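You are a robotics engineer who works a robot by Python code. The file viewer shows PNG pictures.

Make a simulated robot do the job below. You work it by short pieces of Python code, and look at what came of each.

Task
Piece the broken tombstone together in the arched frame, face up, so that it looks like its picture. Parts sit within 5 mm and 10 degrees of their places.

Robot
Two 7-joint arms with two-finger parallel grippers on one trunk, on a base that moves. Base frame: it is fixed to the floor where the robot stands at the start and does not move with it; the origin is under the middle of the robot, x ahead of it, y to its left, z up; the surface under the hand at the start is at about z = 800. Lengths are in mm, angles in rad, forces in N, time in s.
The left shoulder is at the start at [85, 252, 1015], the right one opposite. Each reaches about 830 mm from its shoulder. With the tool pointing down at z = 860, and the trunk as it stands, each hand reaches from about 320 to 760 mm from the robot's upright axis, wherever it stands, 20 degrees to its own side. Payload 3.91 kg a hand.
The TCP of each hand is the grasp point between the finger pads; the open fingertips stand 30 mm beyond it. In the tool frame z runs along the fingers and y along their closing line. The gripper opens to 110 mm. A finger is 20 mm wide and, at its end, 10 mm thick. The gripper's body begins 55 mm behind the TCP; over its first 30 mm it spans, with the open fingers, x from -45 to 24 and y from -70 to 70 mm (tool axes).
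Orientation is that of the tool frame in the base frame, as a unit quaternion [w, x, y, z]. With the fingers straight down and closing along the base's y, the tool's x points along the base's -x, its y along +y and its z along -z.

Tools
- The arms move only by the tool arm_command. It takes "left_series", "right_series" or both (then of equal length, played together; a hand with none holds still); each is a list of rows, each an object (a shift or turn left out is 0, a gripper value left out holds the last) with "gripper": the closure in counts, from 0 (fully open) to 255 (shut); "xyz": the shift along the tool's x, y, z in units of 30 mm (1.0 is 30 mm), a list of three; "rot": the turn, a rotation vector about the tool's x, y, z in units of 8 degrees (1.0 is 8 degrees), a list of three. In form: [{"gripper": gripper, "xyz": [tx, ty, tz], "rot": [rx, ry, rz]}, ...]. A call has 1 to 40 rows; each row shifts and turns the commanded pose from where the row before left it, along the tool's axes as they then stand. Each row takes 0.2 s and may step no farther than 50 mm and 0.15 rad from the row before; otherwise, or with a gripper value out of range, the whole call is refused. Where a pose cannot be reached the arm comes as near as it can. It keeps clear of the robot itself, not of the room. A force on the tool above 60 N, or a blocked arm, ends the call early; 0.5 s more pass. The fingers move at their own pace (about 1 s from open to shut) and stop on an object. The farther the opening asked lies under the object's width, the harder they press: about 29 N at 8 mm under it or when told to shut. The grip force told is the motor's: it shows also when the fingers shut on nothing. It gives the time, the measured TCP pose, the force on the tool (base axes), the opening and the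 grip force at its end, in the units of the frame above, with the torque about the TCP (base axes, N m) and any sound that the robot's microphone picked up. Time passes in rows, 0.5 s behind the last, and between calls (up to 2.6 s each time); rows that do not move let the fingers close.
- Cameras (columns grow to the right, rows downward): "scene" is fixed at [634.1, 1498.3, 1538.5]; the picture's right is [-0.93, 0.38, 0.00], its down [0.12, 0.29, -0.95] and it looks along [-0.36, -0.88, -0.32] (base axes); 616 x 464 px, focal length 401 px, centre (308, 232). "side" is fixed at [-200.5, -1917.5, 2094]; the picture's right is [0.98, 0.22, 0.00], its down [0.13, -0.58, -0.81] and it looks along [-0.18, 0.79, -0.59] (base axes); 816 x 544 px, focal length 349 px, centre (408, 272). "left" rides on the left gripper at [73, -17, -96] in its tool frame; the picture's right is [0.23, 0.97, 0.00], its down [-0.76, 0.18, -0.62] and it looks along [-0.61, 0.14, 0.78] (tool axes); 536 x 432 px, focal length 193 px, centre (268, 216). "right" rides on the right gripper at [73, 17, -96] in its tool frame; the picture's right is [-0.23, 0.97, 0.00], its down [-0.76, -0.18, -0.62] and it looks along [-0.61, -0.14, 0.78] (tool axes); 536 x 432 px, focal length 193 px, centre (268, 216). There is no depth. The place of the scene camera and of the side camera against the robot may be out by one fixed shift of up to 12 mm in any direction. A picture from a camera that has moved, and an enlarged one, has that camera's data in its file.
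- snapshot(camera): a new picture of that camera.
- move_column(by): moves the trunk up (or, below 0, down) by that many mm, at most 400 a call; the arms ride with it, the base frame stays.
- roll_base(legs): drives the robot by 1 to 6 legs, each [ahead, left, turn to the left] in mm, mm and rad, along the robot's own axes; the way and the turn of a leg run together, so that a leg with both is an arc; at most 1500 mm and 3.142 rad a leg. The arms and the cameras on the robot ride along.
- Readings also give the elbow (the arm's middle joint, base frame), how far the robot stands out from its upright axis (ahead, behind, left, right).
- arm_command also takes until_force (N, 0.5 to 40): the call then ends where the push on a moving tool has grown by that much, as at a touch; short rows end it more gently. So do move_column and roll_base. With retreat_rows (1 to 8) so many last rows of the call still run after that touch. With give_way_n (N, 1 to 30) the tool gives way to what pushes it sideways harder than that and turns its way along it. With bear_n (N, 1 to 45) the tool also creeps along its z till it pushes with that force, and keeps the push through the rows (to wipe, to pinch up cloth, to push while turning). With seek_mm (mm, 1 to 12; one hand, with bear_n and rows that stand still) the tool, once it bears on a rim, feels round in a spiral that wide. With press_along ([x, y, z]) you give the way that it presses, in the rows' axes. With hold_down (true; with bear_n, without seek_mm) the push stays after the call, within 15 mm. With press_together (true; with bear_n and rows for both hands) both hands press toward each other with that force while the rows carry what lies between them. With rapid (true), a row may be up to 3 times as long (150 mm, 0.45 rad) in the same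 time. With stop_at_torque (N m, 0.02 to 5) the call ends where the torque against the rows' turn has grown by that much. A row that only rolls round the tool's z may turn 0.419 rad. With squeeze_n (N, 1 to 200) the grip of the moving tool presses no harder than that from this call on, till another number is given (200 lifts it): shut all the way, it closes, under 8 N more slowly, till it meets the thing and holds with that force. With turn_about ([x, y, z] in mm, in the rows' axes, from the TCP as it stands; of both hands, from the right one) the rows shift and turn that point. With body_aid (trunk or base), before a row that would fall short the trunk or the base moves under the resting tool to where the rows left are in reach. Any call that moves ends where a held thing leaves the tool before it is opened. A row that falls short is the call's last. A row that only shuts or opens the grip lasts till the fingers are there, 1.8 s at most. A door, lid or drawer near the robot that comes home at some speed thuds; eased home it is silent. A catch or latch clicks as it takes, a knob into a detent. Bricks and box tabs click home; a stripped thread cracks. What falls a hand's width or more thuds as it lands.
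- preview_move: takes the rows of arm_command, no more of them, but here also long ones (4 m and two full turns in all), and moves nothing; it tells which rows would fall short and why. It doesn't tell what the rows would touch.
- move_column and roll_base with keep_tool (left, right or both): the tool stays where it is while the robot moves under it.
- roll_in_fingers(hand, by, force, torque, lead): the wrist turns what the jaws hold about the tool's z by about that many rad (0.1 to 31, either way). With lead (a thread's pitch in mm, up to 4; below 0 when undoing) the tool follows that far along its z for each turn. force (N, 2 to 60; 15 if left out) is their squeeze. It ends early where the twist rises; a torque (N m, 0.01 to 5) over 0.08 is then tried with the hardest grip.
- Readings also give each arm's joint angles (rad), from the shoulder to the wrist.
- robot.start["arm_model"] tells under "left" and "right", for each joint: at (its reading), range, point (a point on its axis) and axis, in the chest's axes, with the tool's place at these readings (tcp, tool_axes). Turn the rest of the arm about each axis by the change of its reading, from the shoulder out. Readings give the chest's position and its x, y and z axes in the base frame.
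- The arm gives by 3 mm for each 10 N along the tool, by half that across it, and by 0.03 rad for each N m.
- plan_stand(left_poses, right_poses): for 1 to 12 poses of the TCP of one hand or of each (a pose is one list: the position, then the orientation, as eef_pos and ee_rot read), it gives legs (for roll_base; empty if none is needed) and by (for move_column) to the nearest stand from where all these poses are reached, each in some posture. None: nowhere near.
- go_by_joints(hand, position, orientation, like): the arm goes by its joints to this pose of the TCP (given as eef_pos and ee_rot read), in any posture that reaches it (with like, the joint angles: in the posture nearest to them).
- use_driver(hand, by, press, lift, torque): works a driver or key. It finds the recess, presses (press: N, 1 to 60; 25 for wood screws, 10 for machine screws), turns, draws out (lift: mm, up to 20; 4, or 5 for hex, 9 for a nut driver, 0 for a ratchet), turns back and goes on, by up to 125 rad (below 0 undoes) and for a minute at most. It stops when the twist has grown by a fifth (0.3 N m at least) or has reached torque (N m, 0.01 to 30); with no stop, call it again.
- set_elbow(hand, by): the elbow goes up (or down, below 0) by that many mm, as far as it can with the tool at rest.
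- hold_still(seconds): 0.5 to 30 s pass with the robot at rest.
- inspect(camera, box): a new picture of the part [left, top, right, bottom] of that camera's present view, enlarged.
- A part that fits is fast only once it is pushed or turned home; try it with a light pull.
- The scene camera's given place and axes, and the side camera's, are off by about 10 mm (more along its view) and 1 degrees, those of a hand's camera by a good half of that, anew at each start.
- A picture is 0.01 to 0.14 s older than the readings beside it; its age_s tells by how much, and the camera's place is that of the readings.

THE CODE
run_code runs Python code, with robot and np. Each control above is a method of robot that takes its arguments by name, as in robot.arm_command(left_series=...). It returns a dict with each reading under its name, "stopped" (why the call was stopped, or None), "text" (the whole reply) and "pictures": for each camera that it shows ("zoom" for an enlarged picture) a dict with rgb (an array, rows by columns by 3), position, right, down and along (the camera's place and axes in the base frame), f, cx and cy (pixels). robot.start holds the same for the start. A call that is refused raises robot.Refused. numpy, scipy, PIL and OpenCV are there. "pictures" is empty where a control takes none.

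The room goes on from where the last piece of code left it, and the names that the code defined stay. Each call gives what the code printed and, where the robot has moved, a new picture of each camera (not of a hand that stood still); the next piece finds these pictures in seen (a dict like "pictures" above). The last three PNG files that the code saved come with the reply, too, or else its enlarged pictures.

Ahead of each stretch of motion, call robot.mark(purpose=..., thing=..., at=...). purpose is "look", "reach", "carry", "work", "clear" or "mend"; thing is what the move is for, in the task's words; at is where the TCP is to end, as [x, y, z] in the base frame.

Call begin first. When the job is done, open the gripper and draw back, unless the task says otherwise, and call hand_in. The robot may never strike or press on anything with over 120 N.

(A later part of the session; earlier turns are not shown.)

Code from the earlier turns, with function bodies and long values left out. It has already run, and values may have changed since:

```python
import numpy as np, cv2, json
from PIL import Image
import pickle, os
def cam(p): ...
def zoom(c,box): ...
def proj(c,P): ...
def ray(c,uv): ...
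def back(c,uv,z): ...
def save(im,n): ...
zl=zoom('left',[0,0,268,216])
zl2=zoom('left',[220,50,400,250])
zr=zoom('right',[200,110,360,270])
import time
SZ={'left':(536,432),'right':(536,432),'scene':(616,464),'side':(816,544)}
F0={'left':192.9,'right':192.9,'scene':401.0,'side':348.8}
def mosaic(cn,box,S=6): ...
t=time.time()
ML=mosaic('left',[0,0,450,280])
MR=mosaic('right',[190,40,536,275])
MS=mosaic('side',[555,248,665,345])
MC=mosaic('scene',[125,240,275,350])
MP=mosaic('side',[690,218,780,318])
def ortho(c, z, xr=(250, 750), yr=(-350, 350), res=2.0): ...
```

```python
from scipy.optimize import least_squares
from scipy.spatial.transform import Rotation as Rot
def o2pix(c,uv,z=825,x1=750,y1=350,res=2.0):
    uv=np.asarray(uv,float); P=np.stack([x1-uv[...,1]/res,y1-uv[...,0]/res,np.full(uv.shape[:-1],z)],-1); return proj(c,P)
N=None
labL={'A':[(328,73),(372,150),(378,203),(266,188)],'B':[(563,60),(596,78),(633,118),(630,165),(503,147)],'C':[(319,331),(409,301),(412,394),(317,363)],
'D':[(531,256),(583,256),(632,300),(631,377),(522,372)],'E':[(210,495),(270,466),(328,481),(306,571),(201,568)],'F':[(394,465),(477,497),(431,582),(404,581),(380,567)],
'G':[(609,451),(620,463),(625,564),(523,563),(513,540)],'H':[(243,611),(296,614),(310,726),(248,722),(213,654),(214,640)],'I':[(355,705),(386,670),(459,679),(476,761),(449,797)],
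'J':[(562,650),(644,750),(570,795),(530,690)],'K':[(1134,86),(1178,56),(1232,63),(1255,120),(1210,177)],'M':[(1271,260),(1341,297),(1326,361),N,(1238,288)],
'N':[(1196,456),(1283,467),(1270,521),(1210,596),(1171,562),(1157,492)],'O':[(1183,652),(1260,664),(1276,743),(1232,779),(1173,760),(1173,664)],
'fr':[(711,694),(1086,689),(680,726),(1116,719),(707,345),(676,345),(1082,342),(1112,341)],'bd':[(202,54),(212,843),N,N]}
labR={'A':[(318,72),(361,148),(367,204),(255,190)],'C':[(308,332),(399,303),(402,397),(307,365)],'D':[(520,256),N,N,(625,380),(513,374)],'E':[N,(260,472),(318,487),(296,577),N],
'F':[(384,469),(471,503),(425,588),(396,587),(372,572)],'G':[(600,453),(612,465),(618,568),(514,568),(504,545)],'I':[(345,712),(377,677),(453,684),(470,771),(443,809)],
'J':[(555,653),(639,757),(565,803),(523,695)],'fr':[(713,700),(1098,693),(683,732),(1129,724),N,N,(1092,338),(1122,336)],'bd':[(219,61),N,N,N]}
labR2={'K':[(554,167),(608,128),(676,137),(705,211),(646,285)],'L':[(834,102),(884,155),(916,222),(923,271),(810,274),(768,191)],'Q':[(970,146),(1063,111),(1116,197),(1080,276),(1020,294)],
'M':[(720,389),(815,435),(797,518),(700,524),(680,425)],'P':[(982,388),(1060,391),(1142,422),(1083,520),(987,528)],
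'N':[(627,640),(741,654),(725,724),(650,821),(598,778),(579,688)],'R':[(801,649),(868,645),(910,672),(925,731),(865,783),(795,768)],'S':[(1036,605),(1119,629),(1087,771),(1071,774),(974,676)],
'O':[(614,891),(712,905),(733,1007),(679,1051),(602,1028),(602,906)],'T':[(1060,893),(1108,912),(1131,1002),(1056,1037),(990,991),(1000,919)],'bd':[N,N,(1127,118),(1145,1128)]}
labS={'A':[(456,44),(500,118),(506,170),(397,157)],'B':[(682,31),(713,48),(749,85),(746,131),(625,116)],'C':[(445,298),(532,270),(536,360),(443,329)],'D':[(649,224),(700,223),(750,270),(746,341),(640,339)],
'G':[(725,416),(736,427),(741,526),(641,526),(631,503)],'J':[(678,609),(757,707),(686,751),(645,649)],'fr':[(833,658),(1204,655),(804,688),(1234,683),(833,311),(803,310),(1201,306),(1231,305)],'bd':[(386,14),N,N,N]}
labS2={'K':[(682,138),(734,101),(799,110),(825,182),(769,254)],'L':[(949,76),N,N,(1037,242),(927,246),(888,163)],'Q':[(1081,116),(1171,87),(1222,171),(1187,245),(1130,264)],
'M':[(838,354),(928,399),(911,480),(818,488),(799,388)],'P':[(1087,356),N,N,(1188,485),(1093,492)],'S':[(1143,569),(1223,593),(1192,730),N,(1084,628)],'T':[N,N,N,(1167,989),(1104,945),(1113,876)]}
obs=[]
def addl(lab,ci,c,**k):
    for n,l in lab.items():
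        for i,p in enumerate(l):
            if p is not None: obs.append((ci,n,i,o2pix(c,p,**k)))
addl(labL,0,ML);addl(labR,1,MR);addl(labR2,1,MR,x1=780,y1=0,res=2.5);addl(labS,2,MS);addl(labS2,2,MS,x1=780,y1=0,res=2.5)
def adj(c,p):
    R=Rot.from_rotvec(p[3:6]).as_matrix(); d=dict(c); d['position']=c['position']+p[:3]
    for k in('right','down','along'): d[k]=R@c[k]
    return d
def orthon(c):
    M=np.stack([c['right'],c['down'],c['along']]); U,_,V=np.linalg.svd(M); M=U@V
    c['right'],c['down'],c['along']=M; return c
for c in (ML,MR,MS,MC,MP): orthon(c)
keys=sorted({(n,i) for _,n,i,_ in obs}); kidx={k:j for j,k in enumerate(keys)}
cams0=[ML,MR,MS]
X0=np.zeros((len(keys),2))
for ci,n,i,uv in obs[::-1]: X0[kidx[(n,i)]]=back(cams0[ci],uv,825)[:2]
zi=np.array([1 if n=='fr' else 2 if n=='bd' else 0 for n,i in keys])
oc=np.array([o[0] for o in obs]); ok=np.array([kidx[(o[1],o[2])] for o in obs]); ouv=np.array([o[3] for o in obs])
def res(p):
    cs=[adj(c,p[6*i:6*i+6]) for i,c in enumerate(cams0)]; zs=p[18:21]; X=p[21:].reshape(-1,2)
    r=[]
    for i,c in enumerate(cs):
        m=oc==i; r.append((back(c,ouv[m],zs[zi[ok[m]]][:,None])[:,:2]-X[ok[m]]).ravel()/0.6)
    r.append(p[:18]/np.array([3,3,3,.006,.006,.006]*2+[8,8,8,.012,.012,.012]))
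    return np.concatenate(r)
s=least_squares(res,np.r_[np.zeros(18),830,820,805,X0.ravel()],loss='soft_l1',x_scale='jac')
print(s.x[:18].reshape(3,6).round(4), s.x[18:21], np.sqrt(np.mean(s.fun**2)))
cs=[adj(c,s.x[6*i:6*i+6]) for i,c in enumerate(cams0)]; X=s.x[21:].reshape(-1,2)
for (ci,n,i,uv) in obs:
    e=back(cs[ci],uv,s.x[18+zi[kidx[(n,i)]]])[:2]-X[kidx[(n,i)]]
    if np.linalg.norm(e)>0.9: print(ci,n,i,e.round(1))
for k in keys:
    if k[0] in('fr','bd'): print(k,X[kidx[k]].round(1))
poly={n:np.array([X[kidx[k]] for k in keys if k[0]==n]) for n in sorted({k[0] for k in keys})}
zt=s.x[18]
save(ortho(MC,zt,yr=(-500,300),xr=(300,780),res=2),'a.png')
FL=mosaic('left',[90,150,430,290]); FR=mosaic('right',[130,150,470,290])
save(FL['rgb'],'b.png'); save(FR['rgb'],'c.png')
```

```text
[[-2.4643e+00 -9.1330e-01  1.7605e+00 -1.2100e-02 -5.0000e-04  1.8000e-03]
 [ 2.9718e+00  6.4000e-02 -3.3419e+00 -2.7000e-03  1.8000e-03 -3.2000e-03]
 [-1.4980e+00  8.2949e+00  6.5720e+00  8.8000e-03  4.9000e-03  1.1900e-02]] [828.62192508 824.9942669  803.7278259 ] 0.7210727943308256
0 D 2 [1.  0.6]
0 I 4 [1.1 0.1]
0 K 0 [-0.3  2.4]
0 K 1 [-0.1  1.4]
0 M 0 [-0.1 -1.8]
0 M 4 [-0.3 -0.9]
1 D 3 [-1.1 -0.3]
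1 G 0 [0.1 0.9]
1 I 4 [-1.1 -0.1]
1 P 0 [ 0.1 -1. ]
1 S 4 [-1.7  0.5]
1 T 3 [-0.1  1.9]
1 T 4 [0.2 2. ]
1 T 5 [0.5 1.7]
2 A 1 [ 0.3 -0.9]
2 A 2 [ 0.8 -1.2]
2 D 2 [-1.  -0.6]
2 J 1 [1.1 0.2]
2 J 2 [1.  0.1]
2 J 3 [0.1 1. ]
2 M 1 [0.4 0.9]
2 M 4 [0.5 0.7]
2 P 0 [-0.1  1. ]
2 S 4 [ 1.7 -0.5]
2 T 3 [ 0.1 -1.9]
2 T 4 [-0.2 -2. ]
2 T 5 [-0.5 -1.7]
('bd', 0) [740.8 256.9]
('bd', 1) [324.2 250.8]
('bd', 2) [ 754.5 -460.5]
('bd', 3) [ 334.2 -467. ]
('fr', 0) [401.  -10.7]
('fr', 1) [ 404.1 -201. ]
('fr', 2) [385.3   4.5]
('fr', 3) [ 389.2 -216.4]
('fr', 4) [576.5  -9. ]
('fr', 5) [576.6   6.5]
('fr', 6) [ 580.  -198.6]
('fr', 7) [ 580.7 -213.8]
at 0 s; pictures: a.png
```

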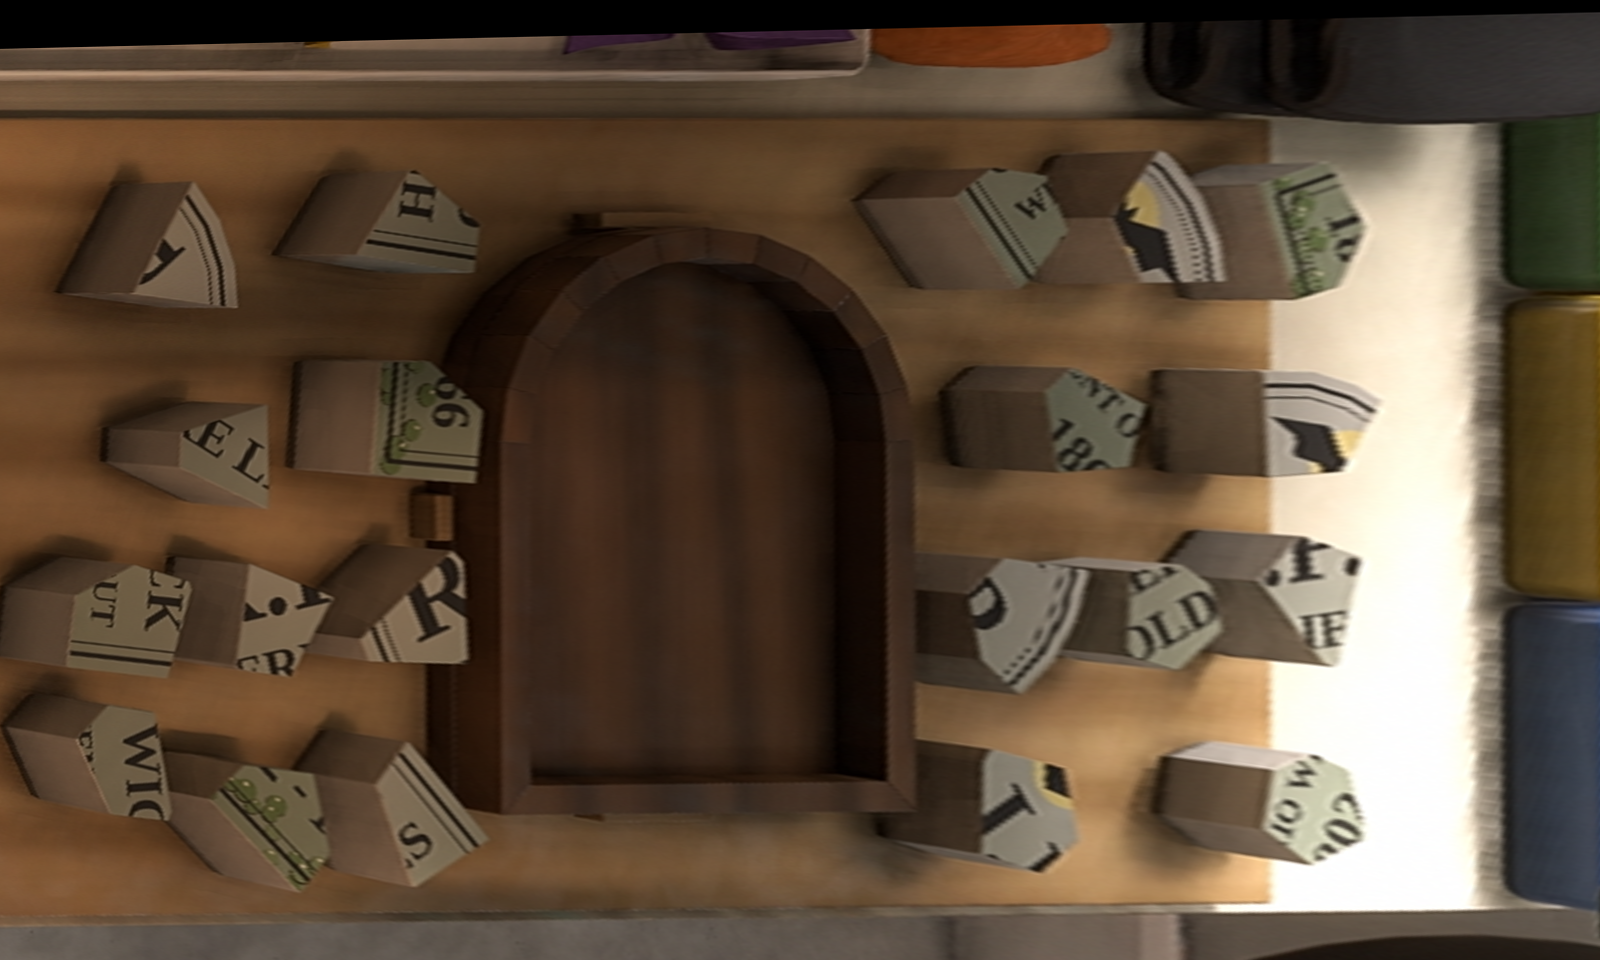

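View /workdir/runs/start0/b.png

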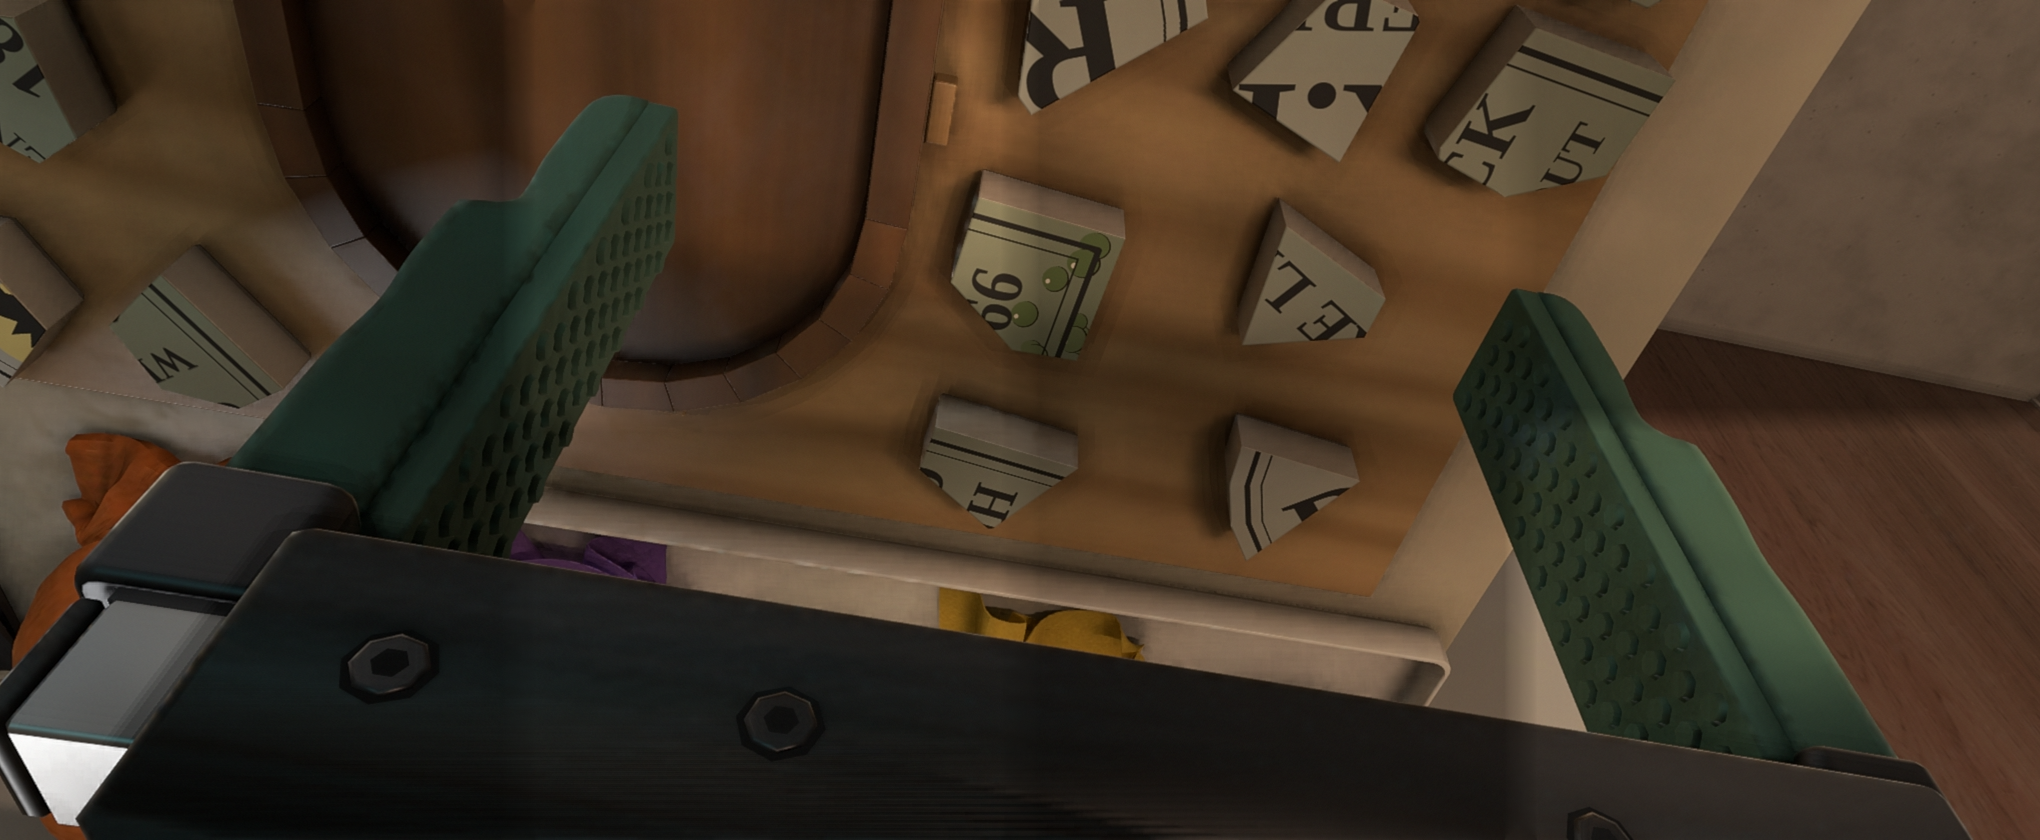

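View /workdir/runs/start0/c.png

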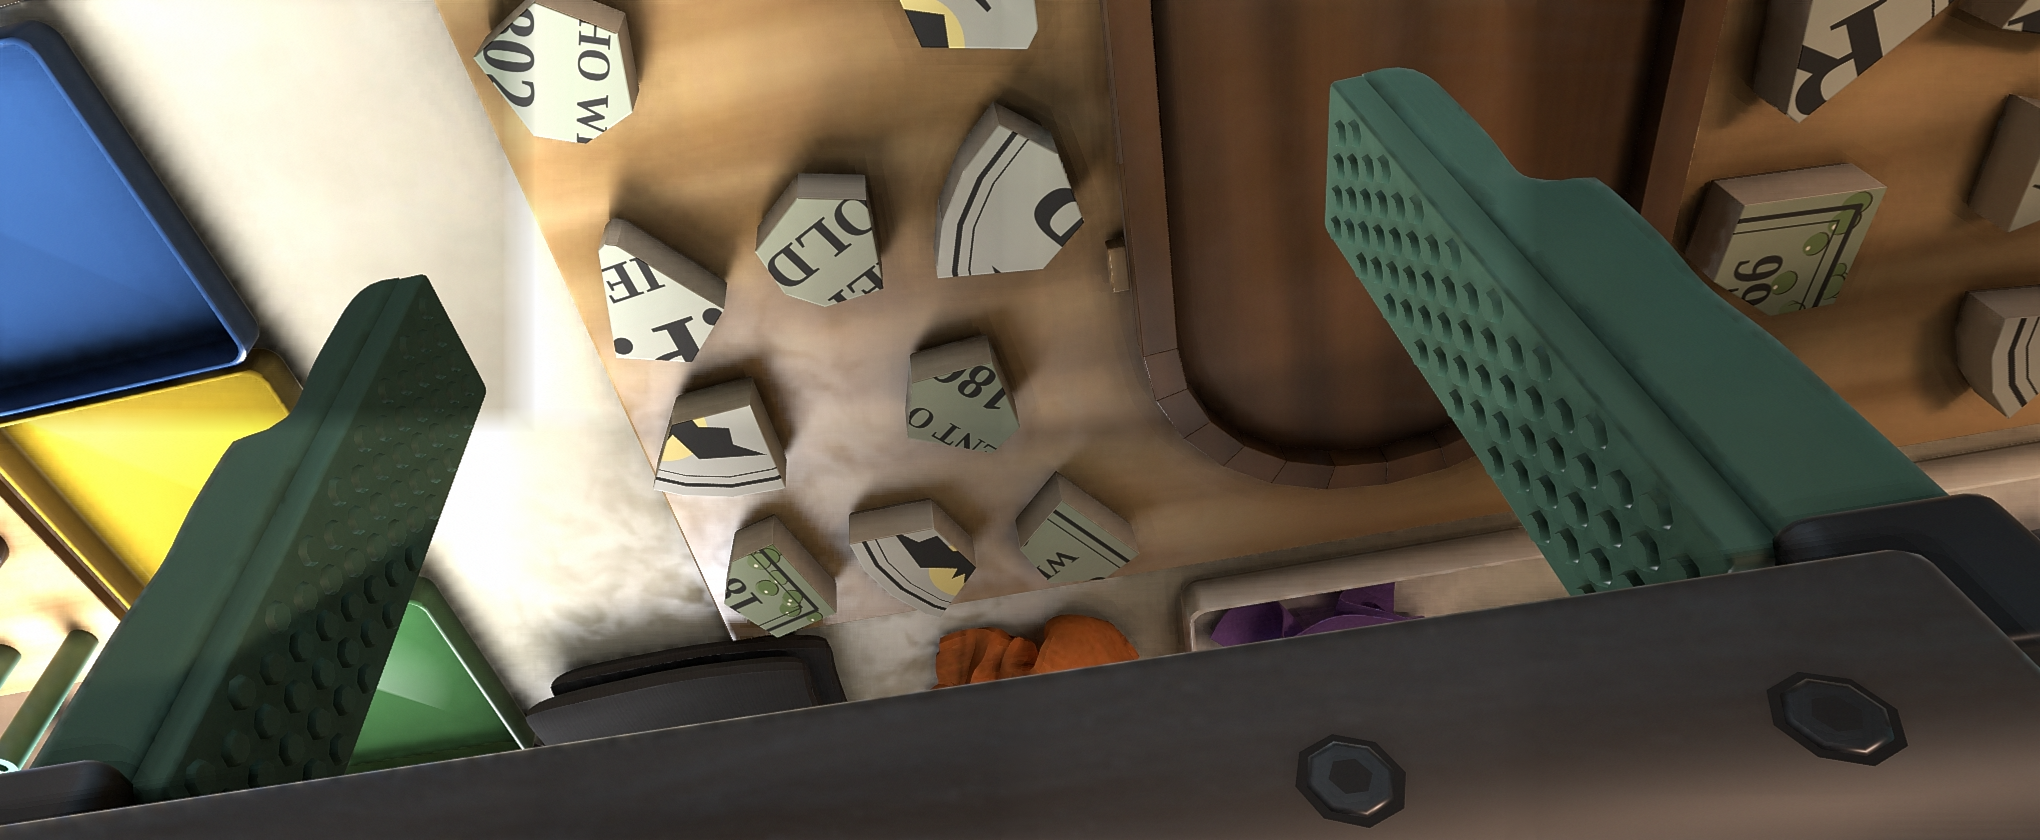

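```python
labC={'A':[(192,183),(226,253),(238,308),(129,294)],'D':[(383,361),(432,361),(481,405),(475,483),(378,475)],'G':[(452,549),(463,562),(468,663),(371,662),(360,640)],
'K':[(961,195),(1001,168),(1049,175),(1068,235),(1022,288)],'T':[(1323,754),(1355,769),(1365,838),(1314,864),(1269,827),(1279,773)],
'fr':[(530,783),(886,780),(502,812),(915,809),(531,442),(503,441),(885,440),(914,440)],'bd':[N,N,(1269,118),(1270,903)]}
addl(labC,3,MC,z=zt,x1=780,y1=300,res=2)
cams0=[ML,MR,MS,MC]
names=sorted({k[0] for k in keys})
zi=np.array([names.index(n) for n,i in keys]); nz=len(names)
oc=np.array([o[0] for o in obs]); ok=np.array([kidx[(o[1],o[2])] for o in obs]); ouv=np.array([o[3] for o in obs])
isP=np.array([len(n)==1 for n in names])
def res(p):
    cs=[adj(c,p[6*i:6*i+6]) for i,c in enumerate(cams0)]; zs=p[24:24+nz]; X=p[24+nz:].reshape(-1,2)
    r=[]
    for i,c in enumerate(cs):
        m=oc==i; r.append((back(c,ouv[m],zs[zi[ok[m]]][:,None])[:,:2]-X[ok[m]]).ravel()/0.6)
    r.append(p[:24]/np.array([3,3,3,.006,.006,.006]*2+[8,8,8,.012,.012,.012]*2))
    r.append((zs[isP]-zs[isP].mean())/1.0)
    return np.concatenate(r)
s=least_squares(res,np.r_[np.zeros(24),np.full(nz,825),X.ravel()],loss='soft_l1',x_scale='jac')
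print(s.x[:24].reshape(4,6).round(4)); print(dict(zip(names,s.x[24:24+nz].round(1))))
cs=[adj(c,s.x[6*i:6*i+6]) for i,c in enumerate(cams0)]; X=s.x[24+nz:].reshape(-1,2)
poly={n:np.array([X[kidx[k]] for k in keys if k[0]==n]) for n in names}
pc=[n for n in names if len(n)==1]
zt=np.median(s.x[24:24+nz][isP])
def crop(c,ctr,z,R=45,res=4.0):
    return ortho(c,z,xr=(ctr[0]-R,ctr[0]+R),yr=(ctr[1]-R,ctr[1]+R),res=res)
def drawp(im,P,x1,y1,res,col=(255,0,0),closed=True):
    q=np.stack([(y1-P[:,1])*res-0.5,(x1-P[:,0])*res-0.5],-1)
    cv2.polylines(im,[np.round(q*16).astype(np.int32)],closed,col,1,cv2.LINE_AA,4)
def sheet(ims,nc):
    ims=list(ims)
    while len(ims)%nc: ims.append(np.zeros_like(ims[0]))
    return np.vstack([np.hstack(ims[i:i+nc]) for i in range(0,len(ims),nc)])
def gam(im,g=0.7): return (255*(im/255.)**g).astype(np.uint8)
ims=[]
for n in pc:
    c=cs[0] if poly[n][:,1].mean()>0 else cs[1]; ctr=(poly[n].max(0)+poly[n].min(0))/2
    im=gam(crop(c,ctr,zt,R=42,res=4))
    for i,p in enumerate(poly[n]):
        q=(int((ctr[1]+42-p[1])*4),int((ctr[0]+42-p[0])*4)); cv2.circle(im,q,2,(255,0,0),-1); cv2.putText(im,str(i),(q[0]+3,q[1]-3),0,0.4,(0,255,255),1)
    cv2.putText(im,n,(5,20),0,0.7,(255,255,0),2); ims.append(im)
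save(sheet(ims[:10],4),'a.png'); save(sheet(ims[10:],4),'b.png')
```

```text
[[-2.39500e+00 -3.09110e+00  2.13530e+00 -1.29000e-02 -2.60000e-03
   2.00000e-04]
 [ 3.66360e+00  7.60000e-01 -2.55570e+00 -4.10000e-03  1.40000e-03
  -5.50000e-03]
 [-1.78150e+00  2.09092e+01  6.09910e+00  7.20000e-03  5.40000e-03
   9.40000e-03]
 [-1.48200e+00  2.74710e+00 -3.73850e+00 -1.42000e-02 -6.00000e-04
   1.35000e-02]]
{'A': np.float64(831.2), 'B': np.float64(831.9), 'C': np.float64(832.3), 'D': np.float64(832.4), 'E': np.float64(832.2), 'F': np.float64(831.6), 'G': np.float64(832.2), 'H': np.float64(832.2), 'I': np.float64(832.2), 'J': np.float64(832.8), 'K': np.float64(832.2), 'L': np.float64(832.4), 'M': np.float64(832.9), 'N': np.float64(832.2), 'O': np.float64(832.1), 'P': np.float64(833.0), 'Q': np.float64(832.5), 'R': np.float64(832.2), 'S': np.float64(832.0), 'T': np.float64(831.6), 'bd': np.float64(806.3), 'fr': np.float64(828.2)}
at 0 s; pictures: a.png, b.png
```

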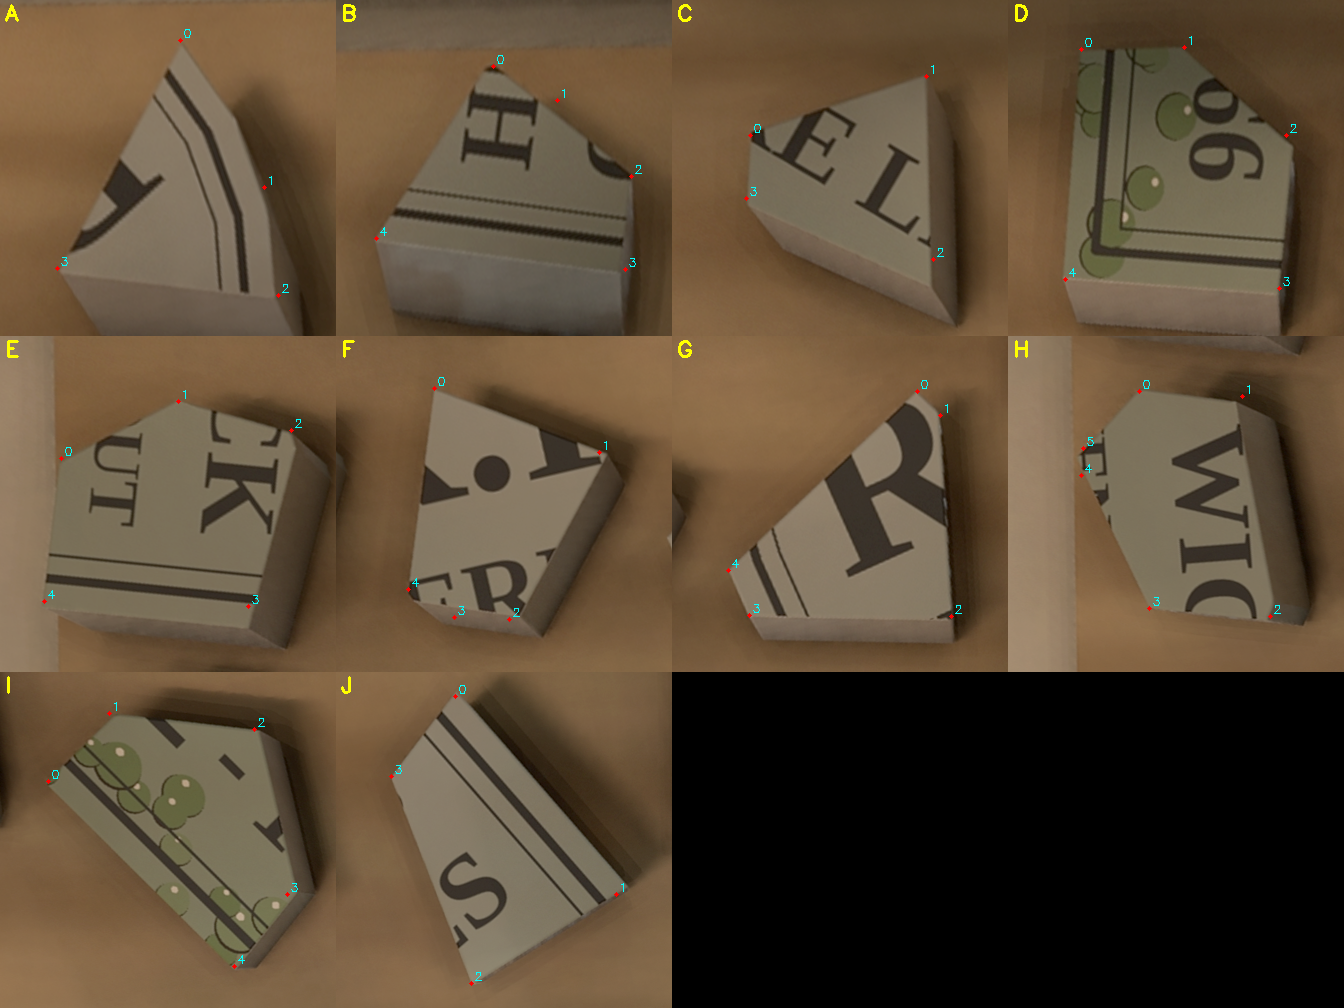

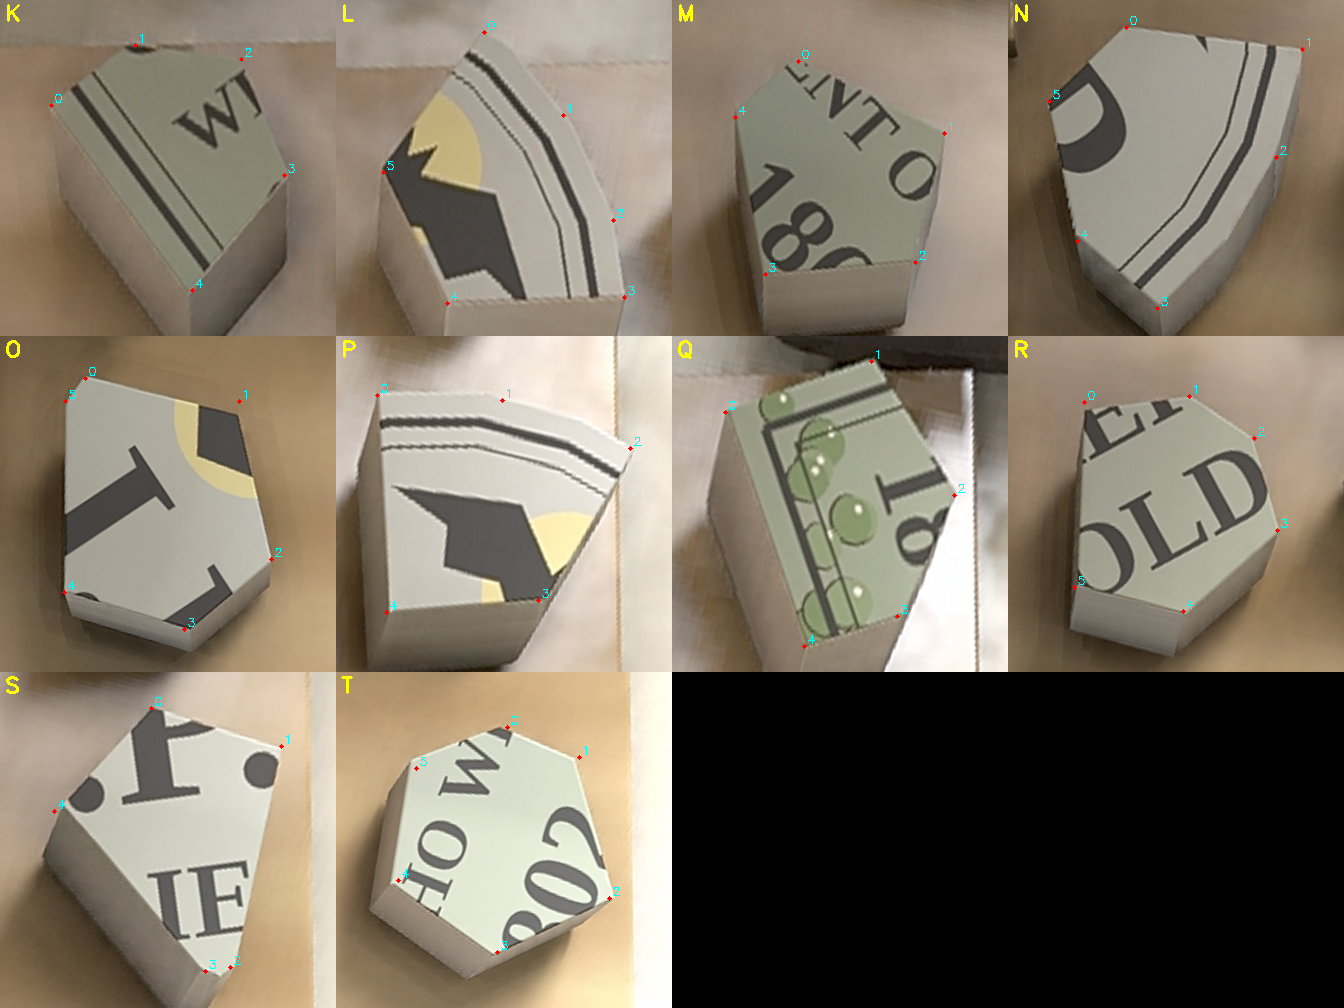

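```python
rel={'A':[(181,40),(237,120),(270,214),(278,295),(58,268)],'B':[(490,65),(632,176),(623,273),(376,238)],'C':[(752,131),(926,76),(932,287),(747,200)],
'D':[(1082,49),(1184,47),(1292,143),(1280,292),(1066,279)],'E':[(61,458),(179,402),(295,433),(249,628),(44,607)],'F':[(434,388),(606,453),(522,618),(409,598)],
'G':[(917,391),(940,415),(951,619),(750,616),(729,570)],'H':[(1140,391),(1237,402),(1272,619),(1149,608),(1081,475),(1083,452)],'I':[(49,782),(115,713),(258,730),(298,893),(234,966)],
'J':[(458,696),(625,890),(472,983),(392,776)],'K':[(52,105),(134,45),(238,58),(287,175),(190,291)],'L':[(487,28),(565,110),(611,213),(625,297),(447,303),(384,170)],
'M':[(800,59),(944,133),(915,262),(765,274),(735,117)],'N':[(1126,27),(1302,49),(1286,134),(1234,230),(1158,308),(1077,241),(1049,101)],
'O':[(85,378),(238,415),(271,560),(185,629),(65,593),(66,405)],'P':[(378,395),(485,393),(583,420),(631,448),(539,600),(387,612)],'Q':[(726,412),(871,361),(955,495),(897,616),(804,646)],
'R':[(1085,402),(1189,396),(1254,438),(1277,530),(1183,611),(1075,587)],'S':[(151,708),(281,746),(235,965),(212,978),(62,806)],'T':[(503,727),(578,757),(611,899),(497,953),(393,882),(411,761)]}
PO={}
for j,n in enumerate(pc):
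    ctr=(poly[n].max(0)+poly[n].min(0))/2; k=j%10; q=np.array(rel[n],float)-[336*(k%4),336*(k//4)]
    P=np.stack([ctr[0]+42-q[:,1]/4,ctr[1]+42-q[:,0]/4],-1)
    PO[n]=P
def area(P): return 0.5*np.sum(P[:,0]*np.roll(P[:,1],-1)-P[:,1]*np.roll(P[:,0],-1))
print({n:round(area(PO[n])) for n in pc}, sum(area(PO[n]) for n in pc))
print(poly['fr'],poly['bd'])
for n in pc:
    if area(PO[n])<0: PO[n]=PO[n][::-1].copy()   # CCW in base xy
lib=r'''
import numpy as np, cv2
from scipy.ndimage import map_coordinates
def R2(a): return np.array([[np.cos(a),-np.sin(a)],[np.sin(a),np.cos(a)]])
def arch(W,L,off=0.0):
    # local coords: x up the stone from the inner bottom wall, y to the left; CCW
    r=W+off/np.cos(np.pi/24); a=np.linspace(-np.pi/2,np.pi/2,13)
    P=np.stack([L+r*np.cos(a),r*np.sin(a)],-1); P[0,1]=-(W+off); P[-1,1]=W+off
    return np.vstack([[-off,-W-off],P,[-off,W+off]])
def seg_hits_prism(C,Q,P,z0,z1,eps=0.3):
    # does the segment from camera C to each point Q pass through the convex CCW prism P (shrunk by eps)?
    D=Q-C; t0=np.zeros(len(Q)); t1=np.ones(len(Q))
    E=np.roll(P,-1,0)-P; Nn=np.stack([E[:,1],-E[:,0],0*E[:,0]],-1); Nn/=np.linalg.norm(Nn,axis=1)[:,None]
    d=(Nn[:,:2]*P).sum(1)-eps
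    Nn=np.vstack([Nn,[0,0,1],[0,0,-1]]); d=np.r_[d,z1-eps,-z0-eps]
    for n,dd in zip(Nn,d):
        den=D@n; num=dd-C@n
        with np.errstate(divide='ignore',invalid='ignore'): t=num/den
        t1=np.where(den>0,np.minimum(t1,t),t1); t0=np.where(den<0,np.maximum(t0,t),t0)
    return t0<t1
def prep(c,sig=0.8):
    if 'fl' not in c:
        im=c['rgb'].astype(np.float32)
        c['fl']=cv2.GaussianBlur(np.log(im+12.0),(0,0),sig)
        b=cv2.GaussianBlur(im,(0,0),2.0)
        m=((b[...,1]>1.22*b[...,0]+2)&(b[...,2]>1.0*b[...,0])).astype(np.uint8)
        m=cv2.morphologyEx(m,cv2.MORPH_OPEN,np.ones((5,5),np.uint8))
        c['mask']=cv2.dilate(m,np.ones((11,11),np.uint8))>0
    return c
def find_edge(c,a,b,rng,cap=0.035):
    # a,b pixel ends (continuous); search +-rng px; returns the two refined ends, score
    L=np.linalg.norm(b-a)
    if L<8: return None
    t=(b-a)/L; n=np.array([-t[1],t[0]]); ns=int(min(60,max(8,L/1.5))); s=np.linspace(0,1,ns)
    st=0.25; m=int(np.ceil((rng+1.5)/st)); o=np.arange(-m,m+1)*st
    G=a+(s*L)[:,None,None]*t+o[None,:,None]*n-0.5
    H,W=c['fl'].shape[:2]
    if G[...,0].min()<1 or G[...,1].min()<1 or G[...,0].max()>W-2 or G[...,1].max()>H-2: return None
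    I=cv2.remap(c['fl'],G[...,0].astype(np.float32),G[...,1].astype(np.float32),cv2.INTER_CUBIC)
    g=(I[:,4:]-I[:,:-4]); o=o[2:-2]
    g=cv2.blur(g,(1,5))
    lum=g.mean(-1); ch=g-lum[...,None]
    mag=np.sqrt(lum**2+6*(ch**2).sum(-1)); mag=cap*np.log1p(mag/cap)
    k=int(rng/st); oo=np.arange(-k,k+1)*st
    A,B=np.meshgrid(oo,oo,indexing='ij')
    pos=(A[...,None]*(1-s)+B[...,None]*s-o[0])/st
    v=map_coordinates(mag,[np.broadcast_to(np.arange(ns),pos.shape),pos],order=1,mode='nearest')
    sc=np.sqrt(v).mean(-1)**2
    i,j=np.unravel_index(np.argmax(sc),sc.shape)
    if min(i,j)==0 or max(i,j)==len(oo)-1: return None
    w=np.clip(sc-0.93*sc[i,j],0,None)*((abs(A-oo[i])<1.6)&(abs(B-oo[j])<1.6))
    return a+n*(w*A).sum()/w.sum(), b+n*(w*B).sum()/w.sum(), sc[i,j], sc[i,j]/np.median(sc)
'''
open('lib.py','w').write(lib); exec(lib)
def meas_edge(c,A,B,occ,rng_mm,trim=1.5,minlen=4.0,usemask=True):
    L=np.linalg.norm(B-A)
    if L<minlen+2*trim: return None
    s=np.linspace(trim/L,1-trim/L,30); Q=A+s[:,None]*(B-A)
    if ((Q-c['position'])@c['along']).min()<20: return None
    uv=proj(c,Q); H,W=c['rgb'].shape[:2]
    vis=(uv[:,0]>12)&(uv[:,1]>12)&(uv[:,0]<W-12)&(uv[:,1]<H-12)
    if not vis.any(): return None
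    if usemask: vis&=~c['mask'][uv[:,1].clip(0,H-1).astype(int),uv[:,0].clip(0,W-1).astype(int)]
    for (P,z0,z1,eps) in occ: 
        if vis.any(): vis&=~seg_hits_prism(c['position'],Q,P,z0,z1,eps)
    best=(0,0); i=0
    while i<30:
        if vis[i]:
            j=i
            while j<29 and vis[j+1]: j+=1
            if j-i>best[1]-best[0]: best=(i,j)
            i=j+1
        else: i+=1
    i,j=best
    if (s[j]-s[i])*L<minlen: return None
    a,b=uv[i],uv[j]; t=(b-a)/np.linalg.norm(b-a); n=np.array([-t[1],t[0]])
    e=(B-A)/L; h=np.cross(e,[0,0,1]); h/=np.linalg.norm(h); mid=(Q[i]+Q[j])/2
    k=abs((proj(c,mid+h)-proj(c,mid))@n)   # px per mm, horizontal
    r=find_edge(c,a,b,float(np.clip(rng_mm*k,2.0,12)))
    if r is None: return None
    return r+(k,(s[j]-s[i])*L)
def up(P,z): return np.c_[P,np.full(len(P),z)]
def line_res(c,A,B,p):
    a=proj(c,A); b=proj(c,B); t=b-a; t/=np.linalg.norm(t,axis=-1,keepdims=True)
    return (p[...,0]-a[...,0])*t[...,1]-(p[...,1]-a[...,1])*t[...,0]
fp=poly['fr']; th=np.arctan2(*((fp[4]+fp[6]-fp[0]-fp[1])[::-1]))
FRM=np.array([*(fp[0]+fp[1])/2,th,95,175,15,828.2,812])  # x,y,angle,W,L,rim,ztop,zfloor
def fr_poly(F,off=0): return arch(F[3],F[4],off)@R2(F[2]).T+F[:2]
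print(FRM)
for c in cams0: prep(c)
camp=s.x[:24].reshape(4,6).copy(); ZT,ZB=832.2,806.3
vn=[(n,i) for n in pc for i in range(len(PO[n]))]; vi={k:j for j,k in enumerate(vn)}
def allpts(V,ZT,ZB,F):
    return np.vstack([up(V,ZT),up(V,ZB),up(fr_poly(F),F[6]),up(fr_poly(F,F[5]),F[6])])
nv=len(vn)
V=np.vstack([PO[n] for n in pc])
for it,rng in enumerate([1.6,1.0,0.7]):
    cs=[adj(c,camp[i]) for i,c in enumerate(cams0)]; PT=allpts(V,ZT,ZB,FRM); E=[]
    PO={n:np.array([V[vi[(n,i)]] for i in range(len(PO[n]))]) for n in pc}
    for ci,c in enumerate(cs):
        for n in pc:
            m=len(PO[n]); ctr=PO[n].mean(0)
            occ=[(PO[q],ZB,ZT,-1.0) for q in pc if q!=n and np.linalg.norm(PO[q].mean(0)-ctr)<140]+[(fr_poly(FRM,15),ZB,FRM[6],-1.0)]
            for i in range(m):
                a,b=vi[(n,i)],vi[(n,(i+1)%m)]
                r=meas_edge(c,PT[a],PT[b],occ,rng)
                if r: E.append((ci,a,b,0)+r)
                e=V[b]-V[a]; no=np.array([e[1],-e[0]])/np.linalg.norm(e); d=c['position']-PT[a]
                if no@d[:2]/d[2]>0.15:
                    r=meas_edge(c,PT[nv+a],PT[nv+b],occ,rng)
                    if r: E.append((ci,nv+a,nv+b,1)+r)
        occ=[(PO[q],ZB,ZT,-1.0) for q in pc]
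        for o in(2*nv,2*nv+15):
            for i in range(15):
                a,b=o+i,o+(i+1)%15
                r=meas_edge(c,PT[a],PT[b],occ,rng)
                if r: E.append((ci,a,b,2)+r)
    E=[e for e in E if e[7]>1.25]
    ec=np.array([e[0] for e in E]); ea=np.array([e[1] for e in E]); eb=np.array([e[2] for e in E]); et=np.array([e[3] for e in E])
    p1=np.array([e[4] for e in E]); p2=np.array([e[5] for e in E]); ek=np.array([e[8] for e in E]); el=np.array([e[9] for e in E])
    w=np.sqrt(np.minimum(el,30)/30)*np.where(et==1,0.5,1)/0.5
    V0=V.copy()
    def res(p,raw=False):
        cs=[adj(c,p[6*i:6*i+6]) for i,c in enumerate(cams0)]; F=np.r_[p[26:33],812]; Vv=p[33:].reshape(-1,2); PT=allpts(Vv,p[24],p[25],F)
        r=np.zeros((len(E),2))
        for i,c in enumerate(cs):
            m=ec==i; r[m,0]=line_res(c,PT[ea[m]],PT[eb[m]],p1[m]); r[m,1]=line_res(c,PT[ea[m]],PT[eb[m]],p2[m])
        if raw: return r
        return np.r_[(r*w[:,None]).ravel(),p[:24]/np.array([3,3,3,.006,.006,.006]*2+[10,10,10,.012,.012,.012]*2)*0.5,(Vv-V0).ravel()/3.0]
    s2=least_squares(res,np.r_[camp.ravel(),ZT,ZB,FRM[:7],V.ravel()],loss='soft_l1',x_scale='jac',max_nfev=25)
    p=s2.x; camp=p[:24].reshape(4,6); ZT,ZB=p[24:26]; FRM=np.r_[p[26:33],812]; V=p[33:].reshape(-1,2)
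    r=res(p,True); print(it,len(E),[ (int((ec==i).sum()),np.median(abs(r[ec==i])).round(2)) for i in range(4)],ZT,ZB,FRM.round(3))
print(camp.round(4))
PO={n:np.array([V[vi[(n,i)]] for i in range(len(PO[n]))]) for n in pc}
cs=[adj(c,camp[i]) for i,c in enumerate(cams0)]
ims=[]
for n in pc:
    c=cs[0] if PO[n][:,1].mean()>0 else cs[1]; ctr=(PO[n].max(0)+PO[n].min(0))/2
    im=gam(crop(c,ctr,ZT,R=42,res=4)); drawp(im,PO[n],ctr[0]+42,ctr[1]+42,4)
    cv2.putText(im,n,(5,20),0,0.7,(255,255,0),2); ims.append(im)
save(sheet(ims[:10],4),'a.png'); save(sheet(ims[10:],4),'b.png')
print(sum(area(PO[n]) for n in pc),area(fr_poly(FRM)))
```

```text
{'A': -1935, 'B': -1922, 'C': -1570, 'D': -2870, 'E': -2673, 'F': -1815, 'G': -1955, 'H': -1938, 'I': -2263, 'J': -2040, 'K': -2044, 'L': -2608, 'M': -2016, 'N': -2924, 'O': -2485, 'P': -2627, 'Q': -2511, 'R': -2103, 'S': -2101, 'T': -2173} -44570.59375000005
[[ 401.49878238  -12.71332282]
 [ 404.37641274 -201.57253881]
 [ 386.03996616    2.22154156]
 [ 389.53255926 -216.92330478]
 [ 576.00880466  -11.22939013]
 [ 576.22021939    3.9556034 ]
 [ 579.26269544 -199.48159668]
 [ 579.84157721 -214.61888711]] [[ 740.2519554   252.9432642 ]
 [ 325.62380396  246.90267181]
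 [ 752.72785496 -460.85922293]
 [ 334.15681914 -466.39529531]]
[ 4.02937598e+02 -1.07142931e+02  1.02312189e-02  9.50000000e+01
  1.75000000e+02  1.50000000e+01  8.28200000e+02  8.12000000e+02]
0 353 [(116, np.float64(0.14)), (114, np.float64(0.15)), (69, np.float64(0.16)), (54, np.float64(0.19))] 833.9112918038695 812.0684156794835 [ 4.03278e+02 -1.08301e+02  1.50000e-02  9.47500e+01  1.74195e+02
  1.52670e+01  8.29819e+02  8.12000e+02]
1 214 [(78, np.float64(0.15)), (60, np.float64(0.18)), (51, np.float64(0.15)), (25, np.float64(0.2))] 834.1953349373705 812.8933922068087 [ 4.03343e+02 -1.08585e+02  1.70000e-02  9.47740e+01  1.73947e+02
  1.53000e+01  8.30111e+02  8.12000e+02]
2 163 [(29, np.float64(0.05)), (48, np.float64(0.16)), (59, np.float64(0.14)), (27, np.float64(0.15))] 833.7985186788436 812.2700986224417 [ 4.03156e+02 -1.08520e+02  1.60000e-02  9.46470e+01  1.74540e+02
  1.53530e+01  8.29751e+02  8.12000e+02]
[[-1.50450e+00 -6.25740e+00  5.81430e+00 -7.00000e-03  3.00000e-04
   2.50000e-03]
 [ 3.19110e+00 -2.78920e+00 -3.24560e+00  1.40000e-03 -1.70000e-03
  -2.70000e-03]
 [-4.87330e+00  1.96546e+01 -7.45640e+00  1.14000e-02  4.00000e-04
   9.70000e-03]
 [ 2.11900e-01 -6.27300e-01 -8.33920e+00 -1.68000e-02  3.00000e-04
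   1.31000e-02]]
Traceback (most recent call last):
  File "code7", line 159, in <module>
    save(sheet(ims[:10],4),'a.png'); save(sheet(ims[10:],4),'b.png')
         ~~~~~^^^^^^^^^^^^
  File "code6", line 33, in sheet
    return np.vstack([np.hstack(ims[i:i+nc]) for i in range(0,len(ims),nc)])
                      ~~~~~~~~~^^^^^^^^^^^^^
ValueError: all the input array dimensions except for the concatenation axis must match exactly, but along dimension 0, the array at index 0 has size 335 and the array at index 2 has size 336
at 0 s; pictures: none, as the robot has not moved
```

```python
def ortho(c,z,xr=(250,750),yr=(-350,350),res=2.0):
    xs=xr[1]-(np.arange(int(round((xr[1]-xr[0])*res)))+0.5)/res
    ys=yr[1]-(np.arange(int(round((yr[1]-yr[0])*res)))+0.5)/res
    X,Y=np.meshgrid(xs,ys,indexing='ij'); P=np.stack([X,Y,np.full_like(X,z)],-1)
    uv=proj(c,P).astype(np.float32)-0.5
    uv[((P-c['position'])@c['along'])<5]=-100
    return cv2.remap(c['rgb'],uv[...,0],uv[...,1],cv2.INTER_CUBIC)
def ovl(c,z,xr,yr,res,polys):
    im=gam(ortho(c,z,xr,yr,res))
    for P,col in polys:
        Q=back(c,proj(c,P),z); drawp(im,Q,xr[1],yr[1],res,col)
    return im
pl=[(up(PO[n],ZT),(255,0,0)) for n in pc]+[(up(PO[n],ZB),(0,90,255)) for n in pc]+[(up(fr_poly(FRM),FRM[6]),(0,255,0)),(up(fr_poly(FRM,FRM[5]),FRM[6]),(0,255,0))]
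save(ovl(cs[0],ZT,(340,750),(-120,260),3,pl),'a.png')
save(ovl(cs[1],ZT,(340,750),(-480,-100),3,pl),'b.png')
save(ovl(cs[2],ZT,(340,750),(-480,260),2,pl),'c.png')
print(sum(area(PO[n]) for n in pc),area(fr_poly(FRM)))
```

```text
44920.97102996176 46950.86685361234
at 0 s; pictures: a.png, b.png, c.png
```

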